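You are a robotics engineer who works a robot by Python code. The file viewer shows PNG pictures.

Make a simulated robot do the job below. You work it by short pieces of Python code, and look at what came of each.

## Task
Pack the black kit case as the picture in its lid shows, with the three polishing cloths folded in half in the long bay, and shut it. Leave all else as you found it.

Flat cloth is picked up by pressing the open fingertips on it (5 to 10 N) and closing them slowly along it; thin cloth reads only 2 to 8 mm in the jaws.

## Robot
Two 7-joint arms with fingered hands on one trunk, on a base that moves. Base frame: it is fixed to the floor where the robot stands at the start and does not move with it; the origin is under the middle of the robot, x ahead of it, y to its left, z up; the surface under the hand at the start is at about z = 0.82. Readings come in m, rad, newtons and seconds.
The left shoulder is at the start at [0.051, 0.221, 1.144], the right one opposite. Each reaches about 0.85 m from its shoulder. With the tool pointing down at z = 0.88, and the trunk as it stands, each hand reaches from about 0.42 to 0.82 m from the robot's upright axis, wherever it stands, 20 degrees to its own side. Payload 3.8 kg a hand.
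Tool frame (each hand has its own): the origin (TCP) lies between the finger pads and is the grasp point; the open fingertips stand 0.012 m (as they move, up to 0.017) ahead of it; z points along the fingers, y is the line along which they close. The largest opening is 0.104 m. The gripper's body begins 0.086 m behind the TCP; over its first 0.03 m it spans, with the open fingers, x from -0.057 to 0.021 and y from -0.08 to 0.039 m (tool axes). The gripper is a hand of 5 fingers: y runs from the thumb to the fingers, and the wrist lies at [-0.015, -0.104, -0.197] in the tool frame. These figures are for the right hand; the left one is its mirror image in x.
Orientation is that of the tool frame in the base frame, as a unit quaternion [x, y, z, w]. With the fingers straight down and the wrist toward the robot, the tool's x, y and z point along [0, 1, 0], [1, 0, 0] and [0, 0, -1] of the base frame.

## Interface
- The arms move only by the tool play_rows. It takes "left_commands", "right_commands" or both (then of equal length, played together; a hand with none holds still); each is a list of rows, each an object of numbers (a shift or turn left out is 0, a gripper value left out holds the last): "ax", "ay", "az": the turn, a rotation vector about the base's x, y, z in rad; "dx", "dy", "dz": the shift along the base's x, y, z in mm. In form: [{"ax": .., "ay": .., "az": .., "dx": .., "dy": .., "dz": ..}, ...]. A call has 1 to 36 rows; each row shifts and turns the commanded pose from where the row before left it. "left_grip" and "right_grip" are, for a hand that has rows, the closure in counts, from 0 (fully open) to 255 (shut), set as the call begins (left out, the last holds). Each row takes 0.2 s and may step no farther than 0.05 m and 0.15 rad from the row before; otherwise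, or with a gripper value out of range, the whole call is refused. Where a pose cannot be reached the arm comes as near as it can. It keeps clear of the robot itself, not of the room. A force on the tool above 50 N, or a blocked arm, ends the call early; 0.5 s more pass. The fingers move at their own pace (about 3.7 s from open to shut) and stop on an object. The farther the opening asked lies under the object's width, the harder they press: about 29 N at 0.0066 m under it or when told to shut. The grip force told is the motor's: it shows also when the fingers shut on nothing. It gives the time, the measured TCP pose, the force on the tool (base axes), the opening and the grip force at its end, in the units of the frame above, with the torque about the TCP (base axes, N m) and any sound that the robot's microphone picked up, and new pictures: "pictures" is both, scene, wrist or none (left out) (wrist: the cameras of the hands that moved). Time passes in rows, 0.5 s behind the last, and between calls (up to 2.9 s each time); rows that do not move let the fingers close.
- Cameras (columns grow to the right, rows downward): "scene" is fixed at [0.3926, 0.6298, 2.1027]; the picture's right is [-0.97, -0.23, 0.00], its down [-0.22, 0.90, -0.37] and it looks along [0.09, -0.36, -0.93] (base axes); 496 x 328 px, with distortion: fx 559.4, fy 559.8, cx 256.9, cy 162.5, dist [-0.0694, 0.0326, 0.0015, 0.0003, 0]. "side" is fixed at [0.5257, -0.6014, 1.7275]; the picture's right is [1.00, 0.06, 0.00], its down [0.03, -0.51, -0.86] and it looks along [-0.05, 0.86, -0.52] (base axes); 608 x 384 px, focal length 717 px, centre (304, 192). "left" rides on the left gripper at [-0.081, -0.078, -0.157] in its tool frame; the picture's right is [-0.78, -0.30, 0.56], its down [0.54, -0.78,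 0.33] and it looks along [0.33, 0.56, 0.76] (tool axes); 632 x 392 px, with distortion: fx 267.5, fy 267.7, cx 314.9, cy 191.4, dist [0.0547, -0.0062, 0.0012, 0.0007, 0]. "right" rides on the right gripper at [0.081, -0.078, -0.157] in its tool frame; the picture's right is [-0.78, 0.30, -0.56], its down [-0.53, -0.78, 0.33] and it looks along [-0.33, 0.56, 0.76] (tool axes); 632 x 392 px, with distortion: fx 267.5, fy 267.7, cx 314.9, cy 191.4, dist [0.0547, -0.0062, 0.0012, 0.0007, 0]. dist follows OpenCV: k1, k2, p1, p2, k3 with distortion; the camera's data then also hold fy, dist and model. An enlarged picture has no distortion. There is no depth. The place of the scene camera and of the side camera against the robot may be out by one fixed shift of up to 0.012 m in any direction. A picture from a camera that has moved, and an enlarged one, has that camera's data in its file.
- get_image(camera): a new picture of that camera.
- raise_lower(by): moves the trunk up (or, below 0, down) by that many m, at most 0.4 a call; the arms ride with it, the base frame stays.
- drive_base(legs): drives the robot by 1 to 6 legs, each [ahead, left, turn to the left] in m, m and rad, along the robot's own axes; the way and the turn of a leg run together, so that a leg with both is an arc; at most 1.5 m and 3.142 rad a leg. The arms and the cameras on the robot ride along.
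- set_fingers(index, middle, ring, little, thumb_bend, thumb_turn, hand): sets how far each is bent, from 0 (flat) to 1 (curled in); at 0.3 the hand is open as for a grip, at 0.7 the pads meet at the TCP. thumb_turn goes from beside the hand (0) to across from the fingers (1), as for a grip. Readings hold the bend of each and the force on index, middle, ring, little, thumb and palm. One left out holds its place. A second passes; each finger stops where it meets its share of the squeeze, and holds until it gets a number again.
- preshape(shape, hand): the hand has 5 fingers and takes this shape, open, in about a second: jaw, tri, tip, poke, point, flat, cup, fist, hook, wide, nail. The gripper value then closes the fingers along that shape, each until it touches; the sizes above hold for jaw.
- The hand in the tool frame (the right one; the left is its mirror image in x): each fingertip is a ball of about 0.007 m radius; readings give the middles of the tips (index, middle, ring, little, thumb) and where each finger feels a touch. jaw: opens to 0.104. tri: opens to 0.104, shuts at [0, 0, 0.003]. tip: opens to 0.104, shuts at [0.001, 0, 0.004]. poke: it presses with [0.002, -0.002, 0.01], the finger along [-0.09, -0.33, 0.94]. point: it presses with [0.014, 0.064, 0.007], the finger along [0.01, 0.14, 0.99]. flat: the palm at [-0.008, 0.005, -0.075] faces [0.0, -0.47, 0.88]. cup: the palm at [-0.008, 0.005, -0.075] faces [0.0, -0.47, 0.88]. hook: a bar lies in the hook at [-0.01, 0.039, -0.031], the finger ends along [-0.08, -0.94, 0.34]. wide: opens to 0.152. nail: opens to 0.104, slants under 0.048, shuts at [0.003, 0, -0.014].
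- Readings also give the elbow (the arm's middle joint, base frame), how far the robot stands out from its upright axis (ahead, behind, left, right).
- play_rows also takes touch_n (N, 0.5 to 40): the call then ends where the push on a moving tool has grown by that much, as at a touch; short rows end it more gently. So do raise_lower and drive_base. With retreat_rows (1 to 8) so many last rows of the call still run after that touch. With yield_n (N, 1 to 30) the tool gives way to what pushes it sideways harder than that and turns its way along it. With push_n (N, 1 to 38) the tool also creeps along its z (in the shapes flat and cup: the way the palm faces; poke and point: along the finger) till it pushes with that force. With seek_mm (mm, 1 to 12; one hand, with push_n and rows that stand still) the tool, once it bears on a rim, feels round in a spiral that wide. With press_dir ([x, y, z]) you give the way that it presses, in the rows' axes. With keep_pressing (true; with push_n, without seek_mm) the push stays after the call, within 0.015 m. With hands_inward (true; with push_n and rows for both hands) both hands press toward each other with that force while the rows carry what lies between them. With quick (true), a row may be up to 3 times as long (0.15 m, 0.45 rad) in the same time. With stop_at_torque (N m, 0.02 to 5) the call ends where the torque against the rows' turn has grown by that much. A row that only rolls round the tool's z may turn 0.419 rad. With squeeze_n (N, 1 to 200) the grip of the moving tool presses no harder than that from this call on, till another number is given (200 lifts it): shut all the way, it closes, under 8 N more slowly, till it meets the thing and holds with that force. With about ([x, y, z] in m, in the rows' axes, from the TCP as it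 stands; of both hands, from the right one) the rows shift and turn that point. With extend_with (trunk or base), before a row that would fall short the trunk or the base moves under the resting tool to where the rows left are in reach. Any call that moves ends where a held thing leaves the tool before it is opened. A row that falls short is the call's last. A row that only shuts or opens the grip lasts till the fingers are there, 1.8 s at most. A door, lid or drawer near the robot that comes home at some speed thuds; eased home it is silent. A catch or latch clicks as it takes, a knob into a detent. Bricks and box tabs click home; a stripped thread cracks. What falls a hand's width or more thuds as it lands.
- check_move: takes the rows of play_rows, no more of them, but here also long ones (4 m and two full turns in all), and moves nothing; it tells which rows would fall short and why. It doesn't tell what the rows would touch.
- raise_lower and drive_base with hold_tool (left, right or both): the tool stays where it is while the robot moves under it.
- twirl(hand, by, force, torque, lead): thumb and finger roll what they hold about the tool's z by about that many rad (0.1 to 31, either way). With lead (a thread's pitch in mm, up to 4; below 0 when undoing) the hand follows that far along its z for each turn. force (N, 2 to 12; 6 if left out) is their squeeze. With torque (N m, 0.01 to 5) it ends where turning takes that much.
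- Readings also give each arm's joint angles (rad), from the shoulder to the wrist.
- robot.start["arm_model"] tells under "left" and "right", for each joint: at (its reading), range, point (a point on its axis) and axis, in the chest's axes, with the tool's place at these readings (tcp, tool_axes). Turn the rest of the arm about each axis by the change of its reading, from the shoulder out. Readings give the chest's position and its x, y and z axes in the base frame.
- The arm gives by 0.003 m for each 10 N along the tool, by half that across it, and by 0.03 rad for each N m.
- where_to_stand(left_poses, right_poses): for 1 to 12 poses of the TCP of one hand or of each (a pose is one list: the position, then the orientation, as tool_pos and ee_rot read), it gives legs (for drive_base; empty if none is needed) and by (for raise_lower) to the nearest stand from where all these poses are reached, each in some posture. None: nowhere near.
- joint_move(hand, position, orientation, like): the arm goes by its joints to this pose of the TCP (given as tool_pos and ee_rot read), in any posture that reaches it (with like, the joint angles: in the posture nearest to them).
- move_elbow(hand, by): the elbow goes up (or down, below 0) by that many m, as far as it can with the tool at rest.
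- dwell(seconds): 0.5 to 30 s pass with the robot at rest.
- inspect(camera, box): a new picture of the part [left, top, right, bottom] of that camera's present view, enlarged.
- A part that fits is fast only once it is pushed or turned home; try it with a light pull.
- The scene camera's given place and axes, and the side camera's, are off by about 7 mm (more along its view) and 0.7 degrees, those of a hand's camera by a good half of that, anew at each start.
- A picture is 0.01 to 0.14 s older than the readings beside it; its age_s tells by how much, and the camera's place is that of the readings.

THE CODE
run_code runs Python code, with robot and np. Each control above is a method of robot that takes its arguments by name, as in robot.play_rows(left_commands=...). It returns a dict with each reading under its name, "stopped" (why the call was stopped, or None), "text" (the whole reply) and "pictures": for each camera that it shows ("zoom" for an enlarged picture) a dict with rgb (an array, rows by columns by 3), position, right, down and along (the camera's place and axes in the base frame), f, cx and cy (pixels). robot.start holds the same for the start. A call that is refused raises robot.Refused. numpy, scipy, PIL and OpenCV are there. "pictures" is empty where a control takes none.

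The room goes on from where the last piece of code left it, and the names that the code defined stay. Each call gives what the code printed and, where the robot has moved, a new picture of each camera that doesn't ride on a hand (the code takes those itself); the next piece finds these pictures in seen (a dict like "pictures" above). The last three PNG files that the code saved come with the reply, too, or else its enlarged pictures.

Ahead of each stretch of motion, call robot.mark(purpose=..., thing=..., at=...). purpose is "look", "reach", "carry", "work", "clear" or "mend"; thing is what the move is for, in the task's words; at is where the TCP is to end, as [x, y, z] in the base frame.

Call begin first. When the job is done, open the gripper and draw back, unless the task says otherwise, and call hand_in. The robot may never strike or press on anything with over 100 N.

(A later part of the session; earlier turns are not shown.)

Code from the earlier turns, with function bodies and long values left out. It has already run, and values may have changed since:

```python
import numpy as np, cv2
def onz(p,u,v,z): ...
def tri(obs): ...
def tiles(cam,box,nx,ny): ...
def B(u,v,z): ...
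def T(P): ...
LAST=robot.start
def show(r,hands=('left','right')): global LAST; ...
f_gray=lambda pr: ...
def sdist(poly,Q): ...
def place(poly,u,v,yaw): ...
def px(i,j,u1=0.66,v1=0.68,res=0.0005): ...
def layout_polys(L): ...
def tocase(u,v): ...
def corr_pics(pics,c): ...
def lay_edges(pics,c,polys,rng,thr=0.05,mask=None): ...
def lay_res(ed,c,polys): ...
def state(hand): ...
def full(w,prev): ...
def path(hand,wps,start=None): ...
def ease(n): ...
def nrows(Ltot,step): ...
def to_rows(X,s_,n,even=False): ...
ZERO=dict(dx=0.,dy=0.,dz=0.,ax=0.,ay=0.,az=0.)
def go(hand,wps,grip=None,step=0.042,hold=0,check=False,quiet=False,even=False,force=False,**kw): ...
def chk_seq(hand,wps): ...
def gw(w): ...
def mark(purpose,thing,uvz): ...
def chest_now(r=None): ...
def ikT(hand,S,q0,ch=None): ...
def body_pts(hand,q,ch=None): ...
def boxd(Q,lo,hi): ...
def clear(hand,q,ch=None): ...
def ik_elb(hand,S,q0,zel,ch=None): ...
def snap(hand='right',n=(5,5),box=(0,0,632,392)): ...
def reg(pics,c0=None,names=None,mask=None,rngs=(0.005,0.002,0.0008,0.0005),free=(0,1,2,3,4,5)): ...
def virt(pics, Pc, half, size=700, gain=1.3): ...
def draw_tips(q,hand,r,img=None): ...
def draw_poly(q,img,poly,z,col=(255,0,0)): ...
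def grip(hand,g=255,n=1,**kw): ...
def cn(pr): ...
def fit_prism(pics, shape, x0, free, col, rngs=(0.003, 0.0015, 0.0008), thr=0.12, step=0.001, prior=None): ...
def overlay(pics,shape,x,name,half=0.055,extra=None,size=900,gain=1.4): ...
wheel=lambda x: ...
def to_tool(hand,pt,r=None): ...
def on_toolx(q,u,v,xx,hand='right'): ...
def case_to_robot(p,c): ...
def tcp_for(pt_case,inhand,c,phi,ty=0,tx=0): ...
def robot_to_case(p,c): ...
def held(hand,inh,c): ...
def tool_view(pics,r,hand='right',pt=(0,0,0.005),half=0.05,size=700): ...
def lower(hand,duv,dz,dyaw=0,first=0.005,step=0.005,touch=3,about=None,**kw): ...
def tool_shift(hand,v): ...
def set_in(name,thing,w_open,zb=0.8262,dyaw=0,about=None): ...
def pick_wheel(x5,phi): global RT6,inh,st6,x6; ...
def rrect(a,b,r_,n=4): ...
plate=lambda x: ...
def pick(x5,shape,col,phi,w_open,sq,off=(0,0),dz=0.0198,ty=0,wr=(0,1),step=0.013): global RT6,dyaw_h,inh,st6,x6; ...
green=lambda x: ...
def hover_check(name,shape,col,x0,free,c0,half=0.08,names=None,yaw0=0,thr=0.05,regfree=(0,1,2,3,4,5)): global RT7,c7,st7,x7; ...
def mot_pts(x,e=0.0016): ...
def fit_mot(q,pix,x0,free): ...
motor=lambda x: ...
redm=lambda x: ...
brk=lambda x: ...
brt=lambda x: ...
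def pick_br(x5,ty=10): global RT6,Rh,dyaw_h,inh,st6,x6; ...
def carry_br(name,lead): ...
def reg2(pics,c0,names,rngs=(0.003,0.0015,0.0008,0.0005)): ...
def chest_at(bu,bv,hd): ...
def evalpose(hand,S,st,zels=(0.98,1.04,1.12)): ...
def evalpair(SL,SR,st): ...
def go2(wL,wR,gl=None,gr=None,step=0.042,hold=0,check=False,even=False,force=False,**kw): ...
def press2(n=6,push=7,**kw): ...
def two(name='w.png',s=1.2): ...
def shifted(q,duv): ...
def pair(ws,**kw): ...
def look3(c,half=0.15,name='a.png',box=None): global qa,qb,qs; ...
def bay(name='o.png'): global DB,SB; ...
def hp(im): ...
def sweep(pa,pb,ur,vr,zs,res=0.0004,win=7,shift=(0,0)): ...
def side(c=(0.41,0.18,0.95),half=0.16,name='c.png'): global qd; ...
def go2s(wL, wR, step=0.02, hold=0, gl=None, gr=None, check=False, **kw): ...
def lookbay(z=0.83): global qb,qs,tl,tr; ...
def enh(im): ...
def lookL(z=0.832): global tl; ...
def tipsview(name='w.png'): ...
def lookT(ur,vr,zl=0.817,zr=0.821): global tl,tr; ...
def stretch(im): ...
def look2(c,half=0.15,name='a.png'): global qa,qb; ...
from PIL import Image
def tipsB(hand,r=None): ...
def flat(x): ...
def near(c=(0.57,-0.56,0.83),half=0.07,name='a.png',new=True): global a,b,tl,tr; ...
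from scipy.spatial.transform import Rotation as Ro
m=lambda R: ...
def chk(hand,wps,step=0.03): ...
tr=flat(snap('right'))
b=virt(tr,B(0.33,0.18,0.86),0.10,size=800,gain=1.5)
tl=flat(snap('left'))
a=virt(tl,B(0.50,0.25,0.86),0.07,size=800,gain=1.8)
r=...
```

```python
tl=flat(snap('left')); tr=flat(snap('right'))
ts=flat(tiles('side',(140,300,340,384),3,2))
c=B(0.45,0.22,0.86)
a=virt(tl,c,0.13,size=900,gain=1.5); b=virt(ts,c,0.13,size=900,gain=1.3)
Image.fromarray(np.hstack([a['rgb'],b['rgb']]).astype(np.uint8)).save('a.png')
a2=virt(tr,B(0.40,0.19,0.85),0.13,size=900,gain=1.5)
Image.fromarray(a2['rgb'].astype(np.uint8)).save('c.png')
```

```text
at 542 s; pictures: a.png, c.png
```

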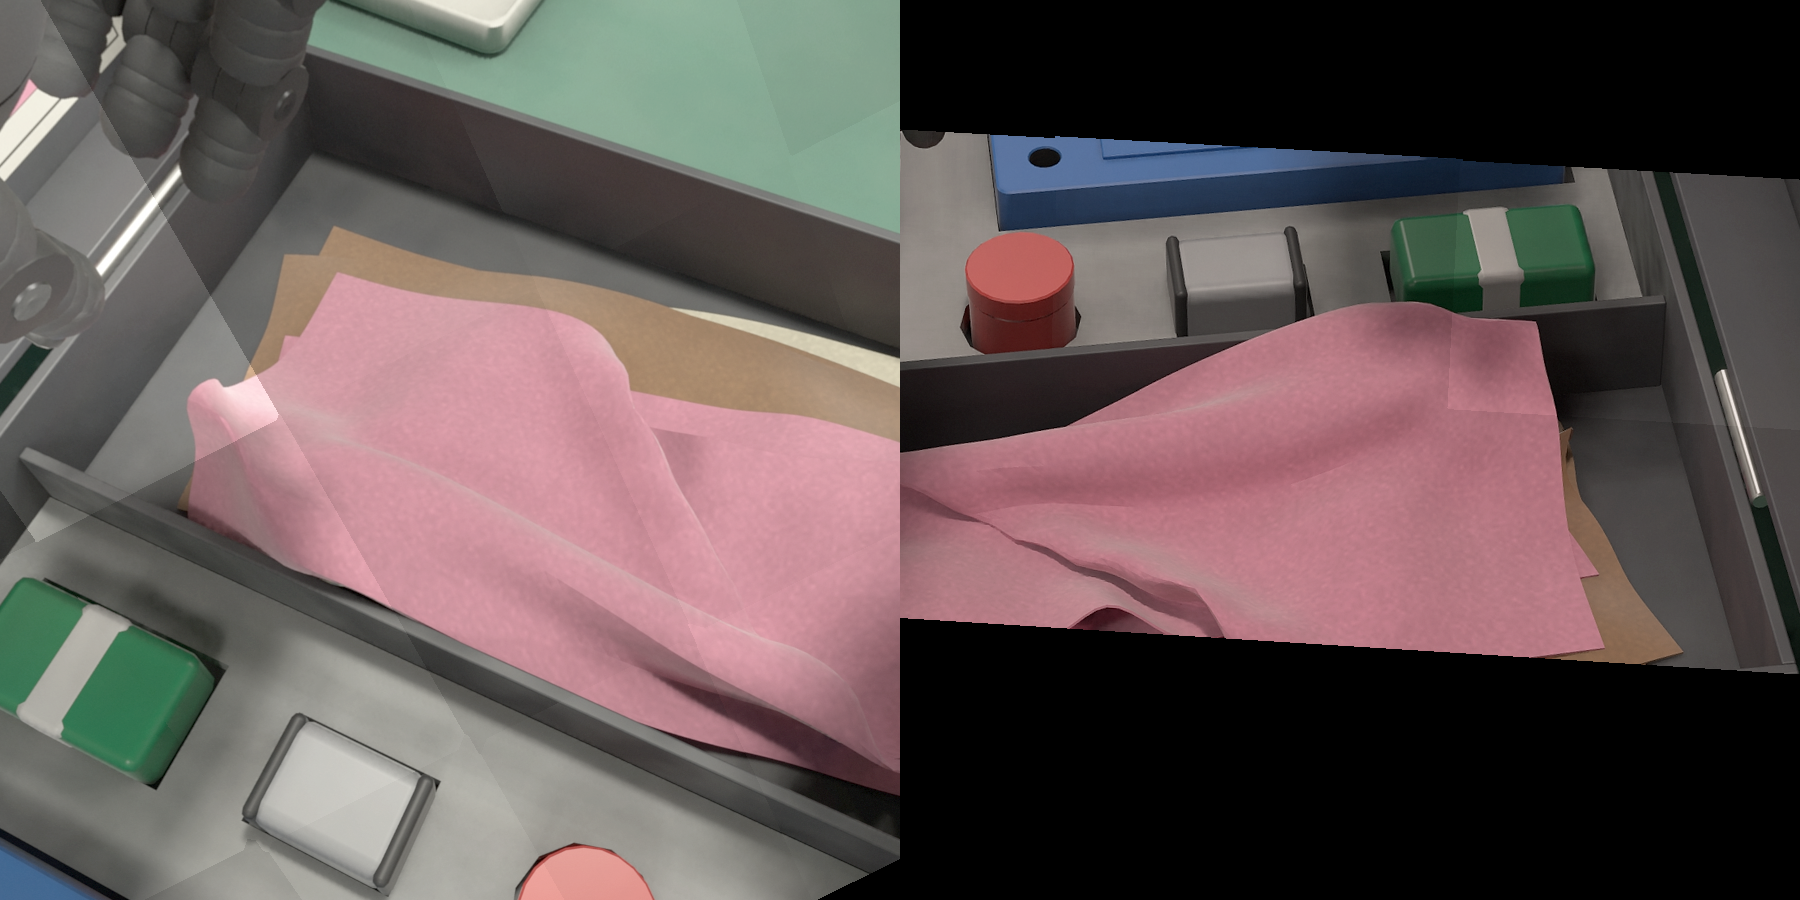

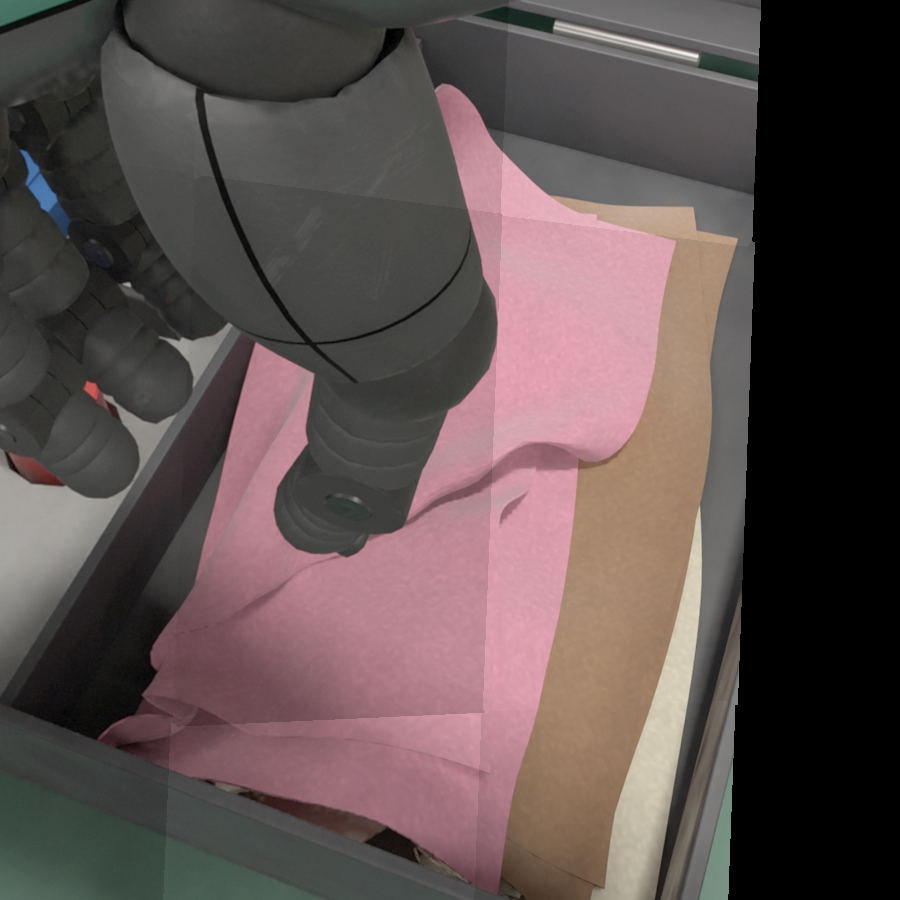

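```python
def T3(obs):
    o=tri(obs); P=o[0] if isinstance(o,tuple) else o
    return np.round(T(P),4), (o[1] if isinstance(o,tuple) else None)
print('apex',T3([(a,208,380),(b,636,322),(a2,445,85)]))
print('apex LR',T3([(a,208,380),(a2,445,85)]))
print('top far corner',T3([(a,338,272),(b,704,648),(a2,675,240)]))
print('bot far corner',T3([(a,285,336),(b,698,574),(a2,597,214)]))
print('brown far',T3([(a,285,255),(b,783,652),(a2,693,207)]))
```

```text
apex (array([0.5086, 0.2429, 0.8844]), [0.0034, 0.0032, 0.0035])
apex LR (array([0.5151, 0.2424, 0.8781]), [0.0002, 0.0002])
top far corner (array([0.523 , 0.1619, 0.8328]), [0.0049, 0.0045, 0.0035])
bot far corner (array([0.5249, 0.1924, 0.8316]), [0.0052, 0.0048, 0.0045])
brown far (array([0.5457, 0.1621, 0.829 ]), [0.0052, 0.0044, 0.0041])
at 542 s; pictures: none, as the robot has not moved
```

```python
ts=flat(tiles('side',(270,80,420,384),2,4))
tsc=flat(tiles('scene',(160,120,270,328),2,4))
c=B(0.61,0.36,1.16)
a=virt(ts,c,0.09,size=800,gain=2.0); b=virt(tsc,c,0.09,size=800,gain=2.0)
Image.fromarray(np.hstack([a['rgb'],b['rgb']]).astype(np.uint8)).save('a.png')
a3=virt(ts,B(0.60,0.30,1.02),0.27,size=1000,gain=1.8); b3=virt(tsc,B(0.60,0.27,1.02),0.27,size=1000,gain=1.8)
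Image.fromarray(np.hstack([a3['rgb'],b3['rgb']]).astype(np.uint8)).save('b.png')
```

```text
at 542 s; pictures: a.png, b.png
```

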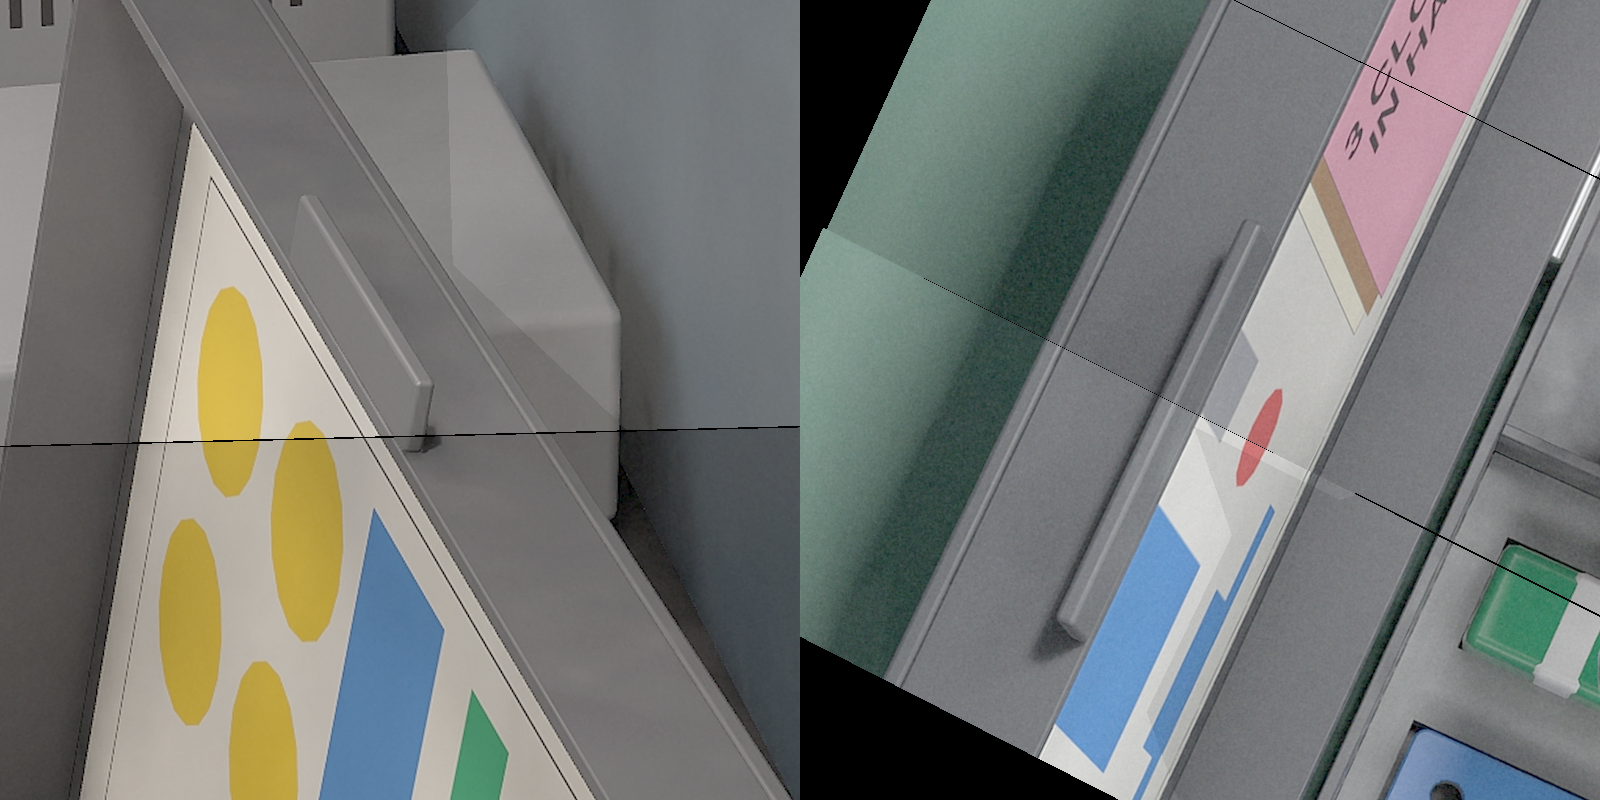

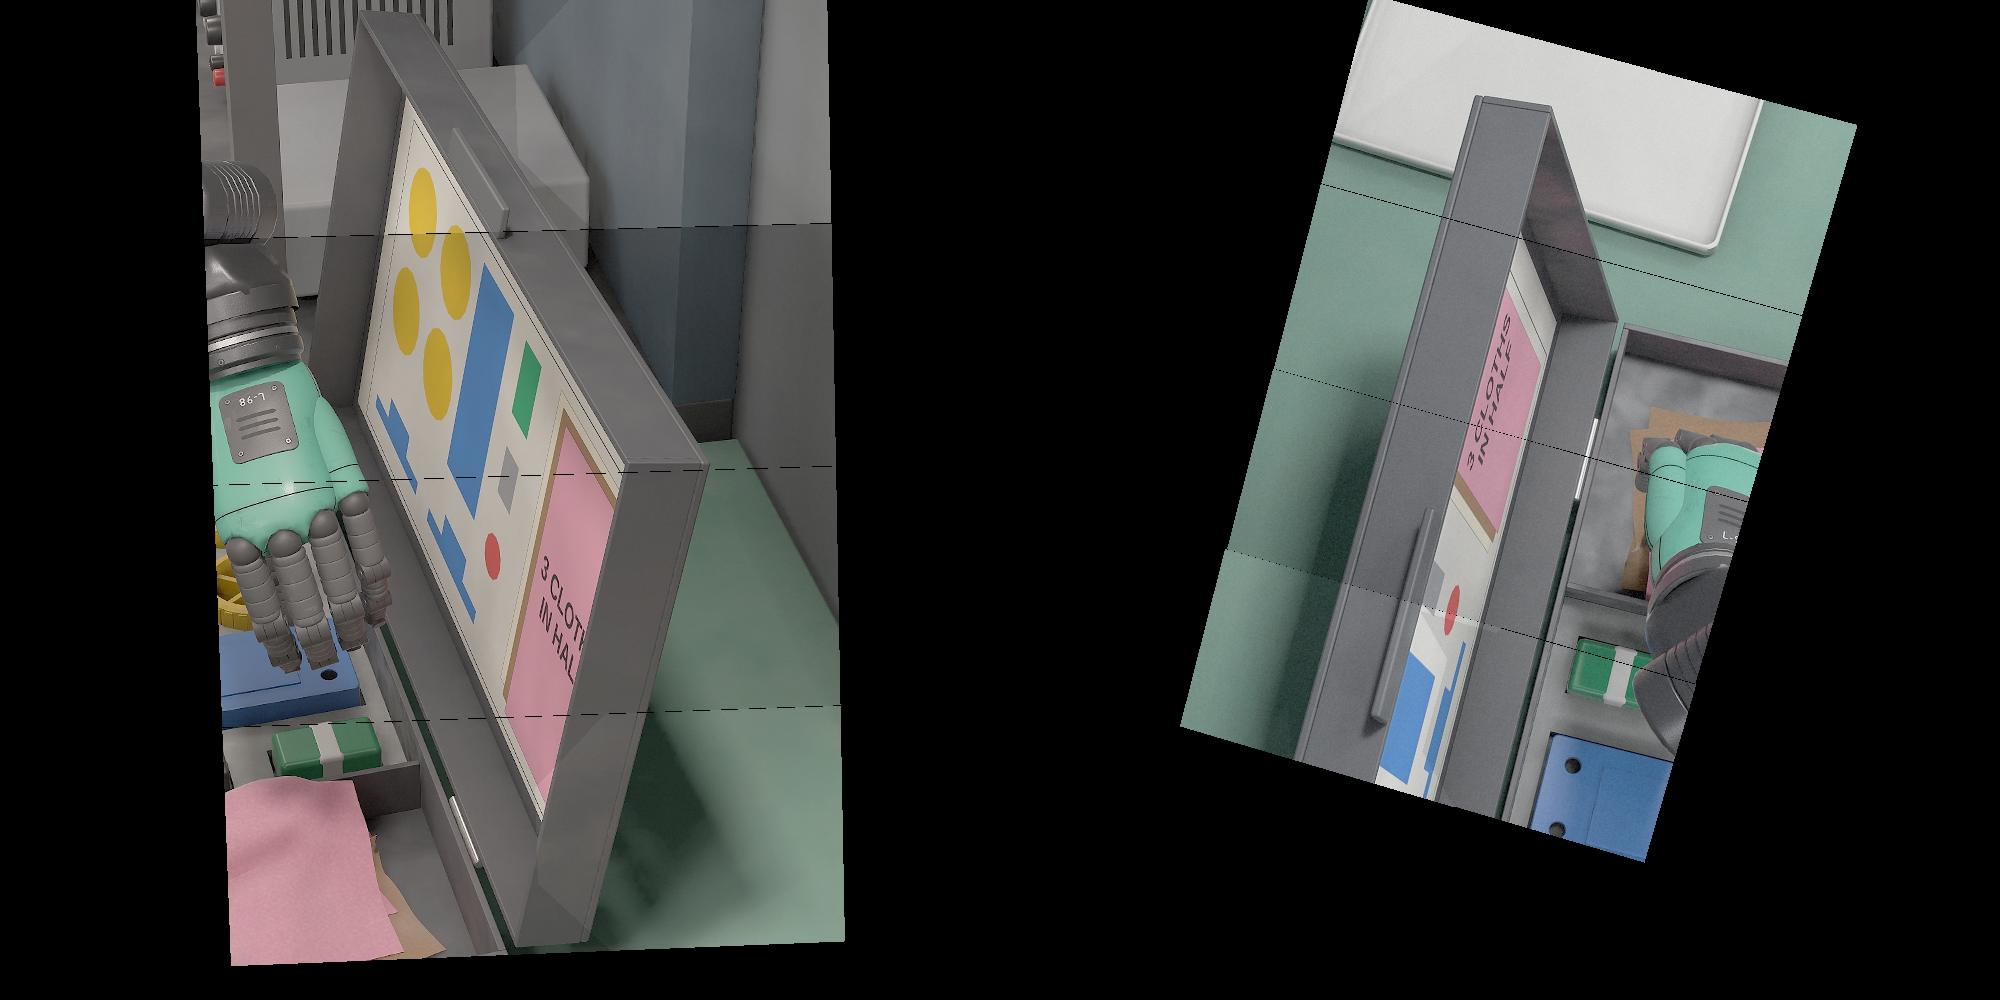

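```python
pts=dict(tabR=[(a,425,383),(b,452,223)],tabL=[(a,305,198),(b,265,613)],
 rimR=[(a3,625,463),(b3,550,107)],outR=[(a3,708,462),(b3,477,96)],botR=[(a3,515,945),(b3,617,320)],
 pinA=[(a3,478,865),(b3,596,420)],pinB=[(a3,453,797),(b3,577,498)],divEnd=[(a3,418,764),(b3,566,588)])
G={}
for k,o in pts.items():
    G[k],e=T3(o); print(k,G[k],e)
print('pinA/B from R cam',[np.round(T(onz(a2,x,y,z)),4) for z in (0.872,) for x,y in ((698,58),(554,25))])
c=B(0.565,0.30,0.87)
aL=virt(tl,c,0.2,size=900,gain=2.0); aR=virt(tr,B(0.55,0.40,0.87),0.28,size=900,gain=2.0)
Image.fromarray(np.hstack([aL['rgb'],aR['rgb']]).astype(np.uint8)).save('a.png')
```

```text
tabR [0.6124 0.3243 1.183 ] [0.0043, 0.0043]
tabL [0.6055 0.4206 1.1832] [0.0053, 0.0053]
rimR [0.621  0.11   1.1669] [0.0051, 0.0051]
outR [0.6589 0.1124 1.1605] [0.0041, 0.0041]
botR [0.5717 0.1054 0.8842] [0.0051, 0.0051]
pinA [0.5655 0.1699 0.88  ] [0.0048, 0.0048]
pinB [0.562  0.2216 0.8828] [0.0046, 0.0046]
divEnd [0.5519 0.273  0.8641] [0.005, 0.005]
pinA/B from R cam [array([0.5705, 0.1714, 0.872 ]), array([0.5677, 0.2234, 0.872 ])]
at 542 s; pictures: a.png
```

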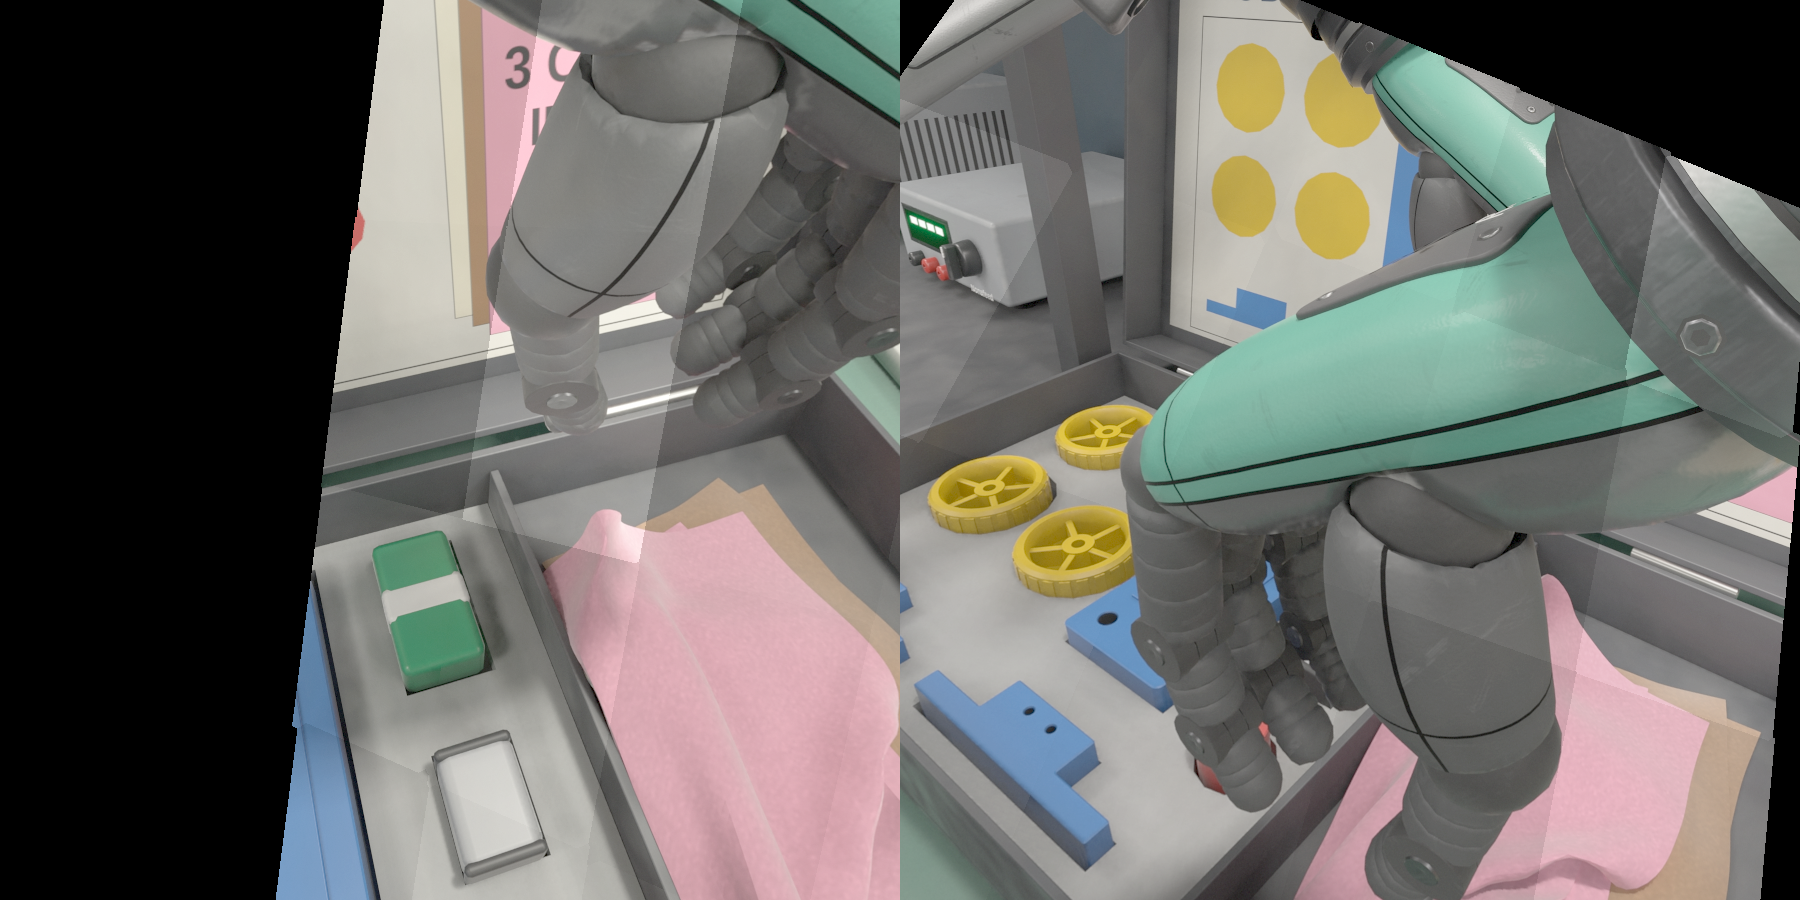

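```python
ts2=flat(tiles('side',(130,60,330,260),3,3))
c=B(0.50,0.64,0.98)
sv=virt(ts2,c,0.22,size=900,gain=2.2); rv_=virt(tr,B(0.53,0.64,0.96),0.16,size=900,gain=2.2)
Image.fromarray(np.hstack([sv['rgb'],rv_['rgb']]).astype(np.uint8)).save('a.png')
print(T(sv['position']),T(rv_['position']))
```

```text
[ 0.3891741  -0.69755714  1.7275    ] [0.22339557 0.11261434 1.1315    ]
at 542 s; pictures: a.png
```

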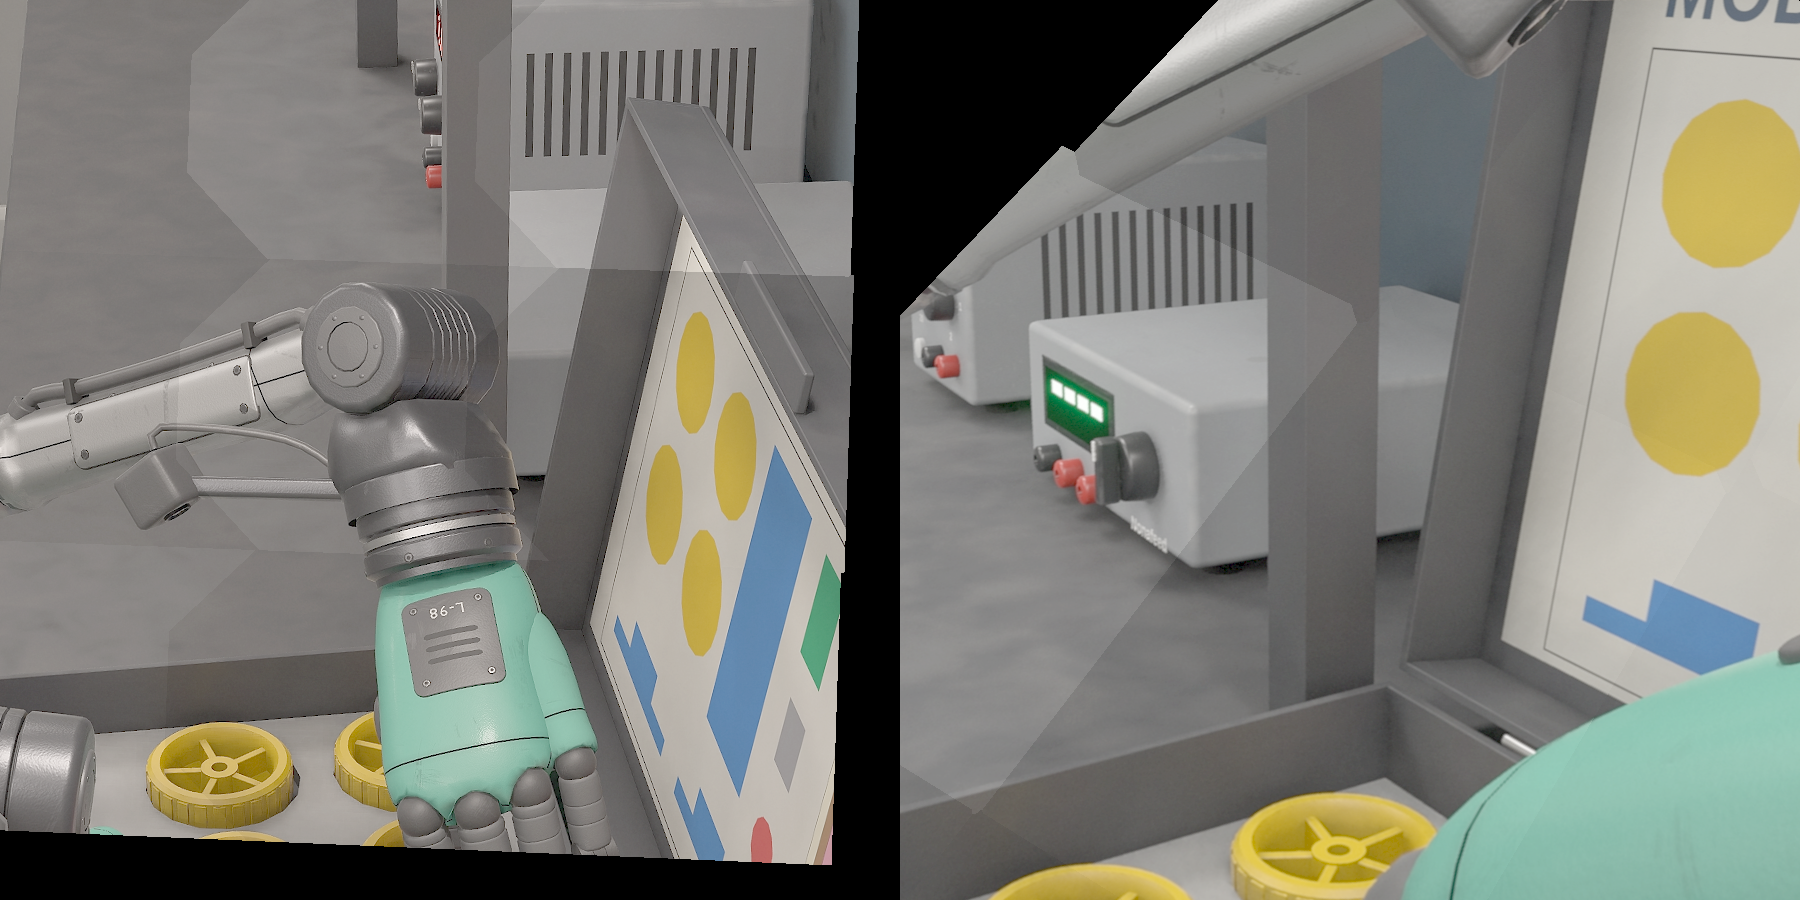

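```python
def line2d(p,x,y):
    o=T(p['position']); q=T(onz(p,x,y,0.9)); return o[:2],(q-o)[:2]
def inter(l1,l2):
    t=np.linalg.solve(np.array([l1[1],-l2[1]]).T,l2[0]-l1[0]); return l1[0]+t[0]*l1[1]
print('post near-right',inter(line2d(sv,510,200),line2d(rv_,477,400)))
print('post near-left',inter(line2d(sv,447,200),line2d(rv_,406,400)))
print('base BL corner',T(onz(rv_,488,681,0.872)),'wall pts',T(onz(rv_,0,808,0.872)),T(onz(sv,0,677,0.880)),T(onz(sv,370,651,0.880)))
print('lid rim left edge',inter(line2d(sv,535,545),line2d(rv_,518,570)))
print('lid top-left',[np.round(T(onz(sv,628,98,z)),4) for z in (1.167,)])
print('lid bottom-left R',T(onz(rv_,504,666,0.877)))
```

```text
post near-right [0.5255467  0.61415252]
post near-left [0.49618314 0.61056681]
base BL corner [0.54145592 0.63186457 0.872     ] wall pts [0.35662975 0.62273839 0.872     ] [0.27588537 0.60904704 0.88      ] [0.45822723 0.61753648 0.88      ]
lid rim left edge [0.53886248 0.60807147]
lid top-left [array([0.5811, 0.6295, 1.167 ])]
lid bottom-left R [0.54770506 0.63084188 0.877     ]
at 542 s; pictures: none, as the robot has not moved
```

```python
Hh=np.array([0.558,0.372,0.873]); fA=np.array([0.998,0.067,0.0]); fA/=np.linalg.norm(fA); aA=np.array([-fA[1],fA[0],0]); Z=np.array([0,0,1.0])
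def vB(v): return B(*v)-B(0,0,0)
def lidpose(al,p,rho=0.301,n=0.004,s=0.0,psi=0.0,H=None):
    H=Hh if H is None else H
    al=np.radians(al); p=np.radians(p)
    er=-np.cos(al)*fA+np.sin(al)*Z; nn=np.sin(al)*fA+np.cos(al)*Z
    z=np.cos(p)*fA-np.sin(p)*Z; y=np.sin(p)*fA+np.cos(p)*Z; x=np.cross(y,z)
    Rm=np.stack([vB(x),vB(y),vB(z)],1)@Ro.from_euler('y',psi,degrees=True).as_matrix()
    P=B(*(H+rho*er+n*nn+s*aA))-Rm[:,2]*0.004
    return P,Rm
def pose7(P,Rm): return list(map(float,P))+list(map(float,Ro.from_matrix(Rm).as_quat()))
als=[100,85,70,55,40,25,12,0]
for t0,t1 in [(-15,20),(-20,25),(0,0)]:
    ps=[pose7(*lidpose(al,al+t1+(t0-t1)*al/100)) for al in als]
    w=robot.where_to_stand(left_poses=ps); print(t0,t1,'L',w['text'])
    w=robot.where_to_stand(right_poses=ps); print(t0,t1,'R',w['text'])
```

```text
-15 20 L legs: [[0.225, -0.075, 0.0]]
by: 0.0
-15 20 R legs: [[0.075, 0.075, 0.0], [0.0, 0.0, 1.047]]
by: 0.1
-20 25 L legs: [[0.225, -0.075, 0.0]]
by: 0.0
-20 25 R legs: [[0.075, 0.075, 0.0], [0.0, 0.0, 1.047]]
by: 0.1
0 0 L legs: [[0.225, -0.075, 0.0]]
by: 0.0
0 0 R legs: [[0.075, 0.075, 0.0], [0.0, 0.0, 1.047]]
by: 0.1
at 542 s; pictures: scene, side
```

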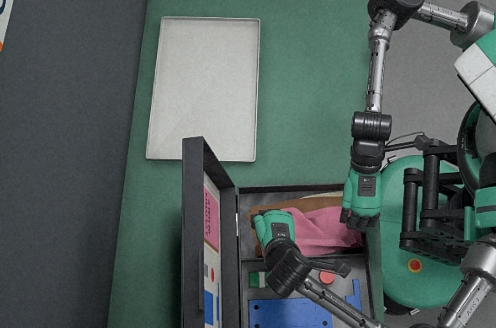

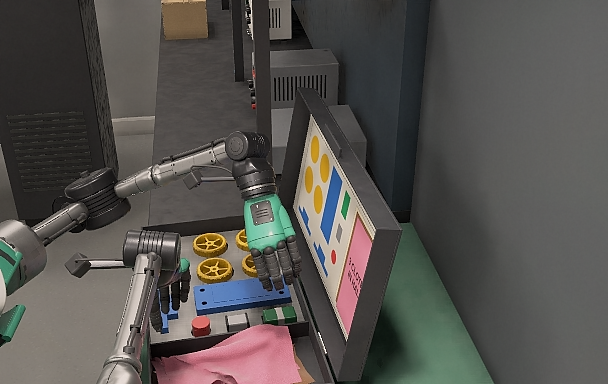

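```python
print(robot.start['chest position'],robot.start['chest axes'],robot.start['trunk travel left (down, up)'])
print(LAST['chest position'],LAST['chest axes'],LAST['robot x, y, heading'],LAST['trunk travel left (down, up)'],LAST['stands out'])
am=robot.start['arm_model']
import json
print(json.dumps(am['left'],default=lambda o:np.round(o,4).tolist())[:2500])
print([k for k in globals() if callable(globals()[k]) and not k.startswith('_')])
```

```text
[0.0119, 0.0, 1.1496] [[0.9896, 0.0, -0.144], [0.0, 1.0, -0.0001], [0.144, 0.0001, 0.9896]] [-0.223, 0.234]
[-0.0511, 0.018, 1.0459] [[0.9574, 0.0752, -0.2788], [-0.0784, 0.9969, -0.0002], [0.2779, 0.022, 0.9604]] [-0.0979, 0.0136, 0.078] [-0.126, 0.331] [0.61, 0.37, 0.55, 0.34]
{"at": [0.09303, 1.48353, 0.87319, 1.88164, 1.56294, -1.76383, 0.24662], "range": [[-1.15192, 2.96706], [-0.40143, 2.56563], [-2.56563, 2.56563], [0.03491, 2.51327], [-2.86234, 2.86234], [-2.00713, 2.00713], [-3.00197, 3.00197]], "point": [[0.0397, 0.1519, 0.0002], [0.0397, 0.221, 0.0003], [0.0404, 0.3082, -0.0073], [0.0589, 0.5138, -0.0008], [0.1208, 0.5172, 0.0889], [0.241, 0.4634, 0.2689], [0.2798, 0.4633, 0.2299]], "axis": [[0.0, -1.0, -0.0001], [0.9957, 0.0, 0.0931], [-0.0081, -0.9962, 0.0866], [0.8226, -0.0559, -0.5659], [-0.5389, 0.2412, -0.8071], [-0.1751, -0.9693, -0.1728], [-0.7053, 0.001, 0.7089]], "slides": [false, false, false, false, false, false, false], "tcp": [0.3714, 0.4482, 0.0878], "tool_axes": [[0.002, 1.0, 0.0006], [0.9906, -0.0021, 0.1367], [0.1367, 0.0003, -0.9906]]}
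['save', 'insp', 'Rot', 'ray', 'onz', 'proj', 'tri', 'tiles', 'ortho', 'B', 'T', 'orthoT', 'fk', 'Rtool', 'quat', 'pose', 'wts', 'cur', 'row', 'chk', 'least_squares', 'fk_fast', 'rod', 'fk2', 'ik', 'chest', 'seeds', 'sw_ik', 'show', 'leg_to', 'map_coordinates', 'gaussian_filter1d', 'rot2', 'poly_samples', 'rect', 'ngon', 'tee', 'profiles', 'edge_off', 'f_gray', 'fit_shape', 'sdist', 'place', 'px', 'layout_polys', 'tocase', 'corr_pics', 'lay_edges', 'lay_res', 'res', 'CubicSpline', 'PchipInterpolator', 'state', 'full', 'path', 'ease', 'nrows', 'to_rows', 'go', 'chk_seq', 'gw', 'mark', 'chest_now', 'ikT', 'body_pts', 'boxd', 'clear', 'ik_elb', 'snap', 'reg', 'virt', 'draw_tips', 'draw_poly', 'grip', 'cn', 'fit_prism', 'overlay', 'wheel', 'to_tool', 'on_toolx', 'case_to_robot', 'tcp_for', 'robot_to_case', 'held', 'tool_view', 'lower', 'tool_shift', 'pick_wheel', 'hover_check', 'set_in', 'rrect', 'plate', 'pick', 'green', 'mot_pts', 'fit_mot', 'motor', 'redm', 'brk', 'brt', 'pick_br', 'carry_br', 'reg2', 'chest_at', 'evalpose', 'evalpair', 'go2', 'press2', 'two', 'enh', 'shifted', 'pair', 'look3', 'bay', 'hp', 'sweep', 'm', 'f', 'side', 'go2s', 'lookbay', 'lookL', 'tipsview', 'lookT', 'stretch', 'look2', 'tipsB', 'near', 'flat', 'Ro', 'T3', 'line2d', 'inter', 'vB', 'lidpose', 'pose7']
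at 542 s; pictures: none, as the robot has not moved
```

```python
from scipy.optimize import least_squares as LS
AM={h:{k:np.array(v) for k,v in am[h].items()} for h in ('left','right')}
def rodm(ax,t):
    K=np.array([[0,-ax[2],ax[1]],[ax[2],0,-ax[0]],[-ax[1],ax[0],0]]); return np.eye(3)+np.sin(t)*K+(1-np.cos(t))*K@K
def FK(h,q):
    A=AM[h]; Rm=np.eye(3); t=np.zeros(3); pts=[]
    for i in range(7):
        pts.append(Rm@A['point'][i]+t)
        ax=A['axis'][i]/np.linalg.norm(A['axis'][i]); Ri=rodm(ax,q[i]-A['at'][i]); ti=A['point'][i]-Ri@A['point'][i]
        t=Rm@ti+t; Rm=Rm@Ri
    return Rm@A['tcp']+t, Rm@A['tool_axes'].T, np.array(pts)
def CH(st,dz):
    # dz: 0 = start height, -0.1 = now
    k=dz/-0.1; pitch=np.radians(8.28+k*(16.2-8.28)); x=0.0119+k*0.035; z=1.1496-k*0.1037
    yaw=np.radians(12+st[2]); Rz=Ro.from_euler('z',yaw).as_matrix()
    return B(st[0],st[1],0)+Rz@np.array([x,0,z]), Rz@Ro.from_euler('y',pitch).as_matrix()
st0=(*T(np.array([-0.0979,0.0136,0]))[:2],np.degrees(0.078)-12)
cp,cR=CH(st0,-0.1); P,Rm,pts=FK('left',np.array(LAST['left_joint angles'])); print(st0,T(cp+cR@P),T(cp+cR@pts[3]),T(np.array(LAST['left_elbow'])))
def IK(h,P,Rm,ch,q0,wm=0.02):
    cp,cR=ch; Pc=cR.T@(P-cp); Rc=cR.T@Rm; rg=AM[h]['range']; mid=rg.mean(1); hw=(rg[:,1]-rg[:,0])/2
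    def f(q):
        p,r,_=FK(h,q); e=Ro.from_matrix(r@Rc.T).as_rotvec()
        mg=np.minimum(q-rg[:,0],rg[:,1]-q)
        return np.r_[(p-Pc)*10,e*2,wm*np.maximum(0,0.6-mg),0.003*(q-q0)]
    s=LS(f,np.clip(q0,rg[:,0]+1e-3,rg[:,1]-1e-3),bounds=(rg[:,0],rg[:,1]),max_nfev=40)
    q=s.x; p,r,pts=FK(h,q)
    return q,np.linalg.norm(p-Pc),np.linalg.norm(Ro.from_matrix(r@Rc.T).as_rotvec()),np.minimum(q-rg[:,0],rg[:,1]-q).min(),np.array([T(cp+cR@x) for x in pts])
import time
def arc(h,st,dz,t0,t1,psi0=0,psi1=0,q0=None,verbose=False,als=(100,80,60,40,20,0),s=0):
    ch=CH(st,dz); q=np.array(LAST[h+'_joint angles']) if q0 is None else q0; out=[]
    for al in als:
        P,Rm=lidpose(al,al+t1+(t0-t1)*al/100,psi=psi1+(psi0-psi1)*al/100,s=s)
        q,ep,er,mg,pts=IK(h,P,Rm,ch,q); out.append((ep,er,mg))
        if verbose: print(al,np.round(q,2),round(ep,3),round(er,3),round(mg,2),'elb',np.round(pts[3],2),'wr',np.round(pts[5],2))
    return np.round(np.array(out),2)
t=time.time(); arc('left',st0,-0.1,-15,20,verbose=True); arc('left',st0,0.0,-15,20,verbose=True); print(time.time()-t)
```

```text
(np.float64(-0.09293305111671805), np.float64(0.03365736190103839), np.float64(-7.530929197979579)) [0.48915977 0.25904415 0.97528437] [0.19420626 0.47789701 1.02995876] [0.19388113 0.47926289 1.03      ]
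100 [ 2.32  0.78 -1.21  0.85  1.18 -1.58  0.18] 0.0 0.0 0.42 elb [0.24 0.4  1.15] wr [0.49 0.38 1.36]
80 [ 2.39  1.27 -1.3   1.68  1.29 -1.52  0.52] 0.0 0.0 0.49 elb [0.15 0.5  1.1 ] wr [0.35 0.37 1.33]
60 [ 2.37  1.72 -1.23  2.26  1.28 -1.38  0.69] 0.0 0.0 0.25 elb [0.04 0.53 1.04] wr [0.22 0.36 1.25]
40 [ 2.5   2.19 -1.32  2.51  1.46 -1.14  0.47] 0.03 0.167 0.0 elb [-0.07  0.51  0.95] wr [0.14 0.4  1.19]
20 [ 2.55  2.57 -1.57  2.51  1.74 -0.92 -0.12] 0.075 0.407 0.0 elb [-0.13  0.45  0.89] wr [0.12 0.46 1.1 ]
0 [ 0.84  1.98 -2.05  2.51  1.4   1.77 -0.61] 0.015 0.081 0.0 elb [-0.    0.53  1.11] wr [0.04 0.37 0.82]
100 [ 1.92  0.9  -1.18  1.05  1.17 -1.41  0.29] 0.0 0.0 0.6 elb [0.21 0.43 1.2 ] wr [0.49 0.38 1.36]
80 [ 1.85  1.39 -1.17  1.83  1.17 -1.29  0.62] 0.0 0.0 0.68 elb [0.1  0.52 1.17] wr [0.35 0.37 1.33]
60 [ 1.88  1.88 -1.3   2.4   1.02 -1.02  0.87] 0.0 0.0 0.11 elb [-0.04  0.54  1.14] wr [0.22 0.36 1.25]
40 [ 1.84  2.37 -1.59  2.51  1.18 -0.36  0.47] 0.042 0.212 0.0 elb [-0.17  0.49  1.12] wr [0.15 0.43 1.16]
20 [ 0.55  2.05 -1.68  2.51  1.67  1.49 -0.48] 0.028 0.154 0.0 elb [-0.02  0.52  1.24] wr [0.06 0.39 0.95]
0 [ 0.65  1.59 -1.97  2.27  1.59  1.83 -0.71] 0.0 0.0 0.17 elb [0.03 0.54 1.12] wr [0.03 0.35 0.85]
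0.7451558113098145
at 542 s; pictures: none, as the robot has not moved
```

```python
import itertools
resu=[]; t=time.time()
qs=np.array([1.9,0.9,-1.18,1.05,1.17,-1.41,0.29])
for bu,bv,dz in itertools.product((-0.1,-0.18,-0.26),(-0.2,-0.12,-0.04,0.04),(-0.1,0.0,0.1)):
    o=arc('left',(bu,bv,-7.5),dz,-18,22,q0=qs)
    resu.append((o[:,0].max()+o[:,1].max()*0.1,o[:,2].min(),bu,bv,dz,o[:,2].tolist()))
    if time.time()-t>100: break
resu.sort(key=lambda r:(round(r[0],2),-r[1]))
for r in resu[:14]: print(r)
print(time.time()-t)
```

```text
(np.float64(0.0), np.float64(0.17), -0.1, -0.12, 0.1, [0.45, 0.98, 0.49, 0.17, 0.23, 0.24])
(np.float64(0.0), np.float64(0.08), -0.1, -0.04, 0.1, [0.87, 0.78, 0.29, 0.08, 0.26, 0.28])
(np.float64(0.0), np.float64(0.05), -0.1, -0.12, 0.0, [0.44, 0.9, 0.47, 0.05, 0.19, 0.34])
(np.float64(0.015000000000000001), np.float64(0.0), -0.1, -0.04, 0.0, [0.69, 0.8, 0.26, 0.0, 0.0, 0.29])
(np.float64(0.026000000000000002), np.float64(0.0), -0.1, 0.04, 0.1, [0.88, 0.65, 0.15, 0.0, 0.13, 0.35])
(np.float64(0.032), np.float64(0.0), -0.18, -0.04, -0.1, [0.16, 0.56, 0.6, 0.12, 0.0, 0.09])
(np.float64(0.044), np.float64(0.16), -0.1, -0.2, -0.1, [0.16, 0.44, 0.46, 0.49, 0.36, 0.43])
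(np.float64(0.059000000000000004), np.float64(0.15), -0.18, -0.12, -0.1, [0.16, 0.53, 0.55, 0.34, 0.15, 0.31])
(np.float64(0.061), np.float64(0.0), -0.1, 0.04, 0.0, [0.65, 0.67, 0.11, 0.0, 0.0, 0.22])
(np.float64(0.07400000000000001), np.float64(0.0), -0.18, 0.04, -0.1, [0.16, 0.56, 0.46, 0.0, 0.0, 0.0])
(np.float64(0.07300000000000001), np.float64(0.0), -0.26, 0.04, -0.1, [0.16, 0.61, 0.72, 0.19, 0.0, 0.08])
(np.float64(0.07800000000000001), np.float64(0.16), -0.18, -0.2, -0.1, [0.16, 0.37, 0.55, 0.58, 0.43, 0.46])
(np.float64(0.07800000000000001), np.float64(0.08), -0.26, -0.04, -0.1, [0.16, 0.66, 0.8, 0.33, 0.08, 0.23])
(np.float64(0.091), np.float64(0.0), -0.1, -0.04, -0.1, [0.52, 0.57, 0.39, 0.0, 0.0, 0.03])
13.155178546905518
at 542 s; pictures: none, as the robot has not moved
```

```python
rng=np.random.default_rng(0); resu=[]; t=time.time()
while time.time()-t<75:
    bu=rng.uniform(-0.2,-0.07); bv=rng.uniform(-0.22,0.1); hd=rng.uniform(-25,30); dz=rng.choice([-0.1,0.0,0.1,0.15]); t0=rng.uniform(-25,-12); t1=rng.uniform(12,28); p0=rng.uniform(-10,10); p1=rng.uniform(-10,10)
    o=arc('left',(bu,bv,hd),dz,t0,t1,p0,p1,q0=qs,als=(100,70,45,30,15,0),s=0.02)
    resu.append((o[:,0].max()+o[:,1].max()*0.1,o[:,2].min(),np.round([bu,bv,hd,dz,t0,t1,p0,p1],2).tolist(),o[:,2].tolist()))
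resu.sort(key=lambda r:(round(r[0],2),-r[1]))
print(len(resu))
for r in resu[:16]: print(round(r[0],3),r[1],r[2],r[3])
```

```text
227
0.0 0.27 [-0.16, -0.03, -13.81, 0.15, -21.81, 23.53, -6.32, 7.72] [0.27, 0.71, 0.31, 0.35, 0.37, 0.31]
0.0 0.2 [-0.13, -0.06, -11.6, 0.1, -19.37, 25.53, -4.69, 8.84] [0.43, 0.67, 0.22, 0.2, 0.36, 0.27]
0.0 0.2 [-0.13, 0.03, 1.15, 0.1, -22.09, 19.83, -6.6, -5.24] [0.48, 0.64, 0.2, 0.2, 0.39, 0.29]
0.0 0.19 [-0.19, 0.03, -23.89, 0.15, -21.93, 25.93, -3.0, 8.65] [0.76, 0.58, 0.19, 0.23, 0.3, 0.23]
0.0 0.18 [-0.17, 0.08, -14.02, 0.15, -17.23, 25.74, -0.67, 6.6] [0.44, 0.62, 0.18, 0.2, 0.45, 0.49]
0.0 0.17 [-0.15, 0.01, -12.3, 0.1, -15.26, 22.7, -1.41, -7.26] [0.45, 0.62, 0.17, 0.17, 0.25, 0.18]
0.0 0.17 [-0.14, 0.08, -7.83, 0.15, -15.17, 16.57, 5.36, -9.65] [0.55, 0.56, 0.17, 0.26, 0.44, 0.24]
0.0 0.14 [-0.11, -0.04, -21.13, 0.15, -19.57, 18.28, -7.29, -7.74] [1.02, 0.43, 0.22, 0.39, 0.14, 0.16]
0.0 0.13 [-0.08, 0.04, 1.4, 0.15, -21.98, 24.83, 8.47, -4.68] [0.97, 0.48, 0.13, 0.2, 0.48, 0.31]
0.0 0.13 [-0.13, -0.03, -14.32, 0.1, -18.16, 20.37, -8.22, 9.64] [0.69, 0.57, 0.13, 0.15, 0.37, 0.16]
0.0 0.13 [-0.1, 0.08, -3.2, 0.15, -18.32, 15.75, -6.52, -2.23] [0.84, 0.49, 0.13, 0.23, 0.52, 0.38]
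0.0 0.12 [-0.11, 0.08, 9.6, 0.1, -22.07, 20.91, 5.44, 4.24] [0.51, 0.6, 0.13, 0.12, 0.34, 0.57]
0.0 0.12 [-0.14, -0.0, -9.31, 0.1, -22.48, 12.24, 3.77, 9.79] [0.77, 0.52, 0.12, 0.18, 0.3, 0.28]
0.0 0.11 [-0.17, 0.06, -10.11, 0.1, -17.61, 22.06, 7.91, -6.6] [0.54, 0.58, 0.11, 0.11, 0.34, 0.34]
0.0 0.1 [-0.1, -0.06, -23.81, 0.15, -22.3, 26.28, -0.82, 5.35] [1.03, 0.34, 0.1, 0.21, 0.16, 0.17]
0.0 0.09 [-0.13, 0.09, -10.39, 0.15, -16.41, 24.16, -7.07, 7.41] [0.77, 0.51, 0.09, 0.14, 0.41, 0.43]
at 542 s; pictures: none, as the robot has not moved
```

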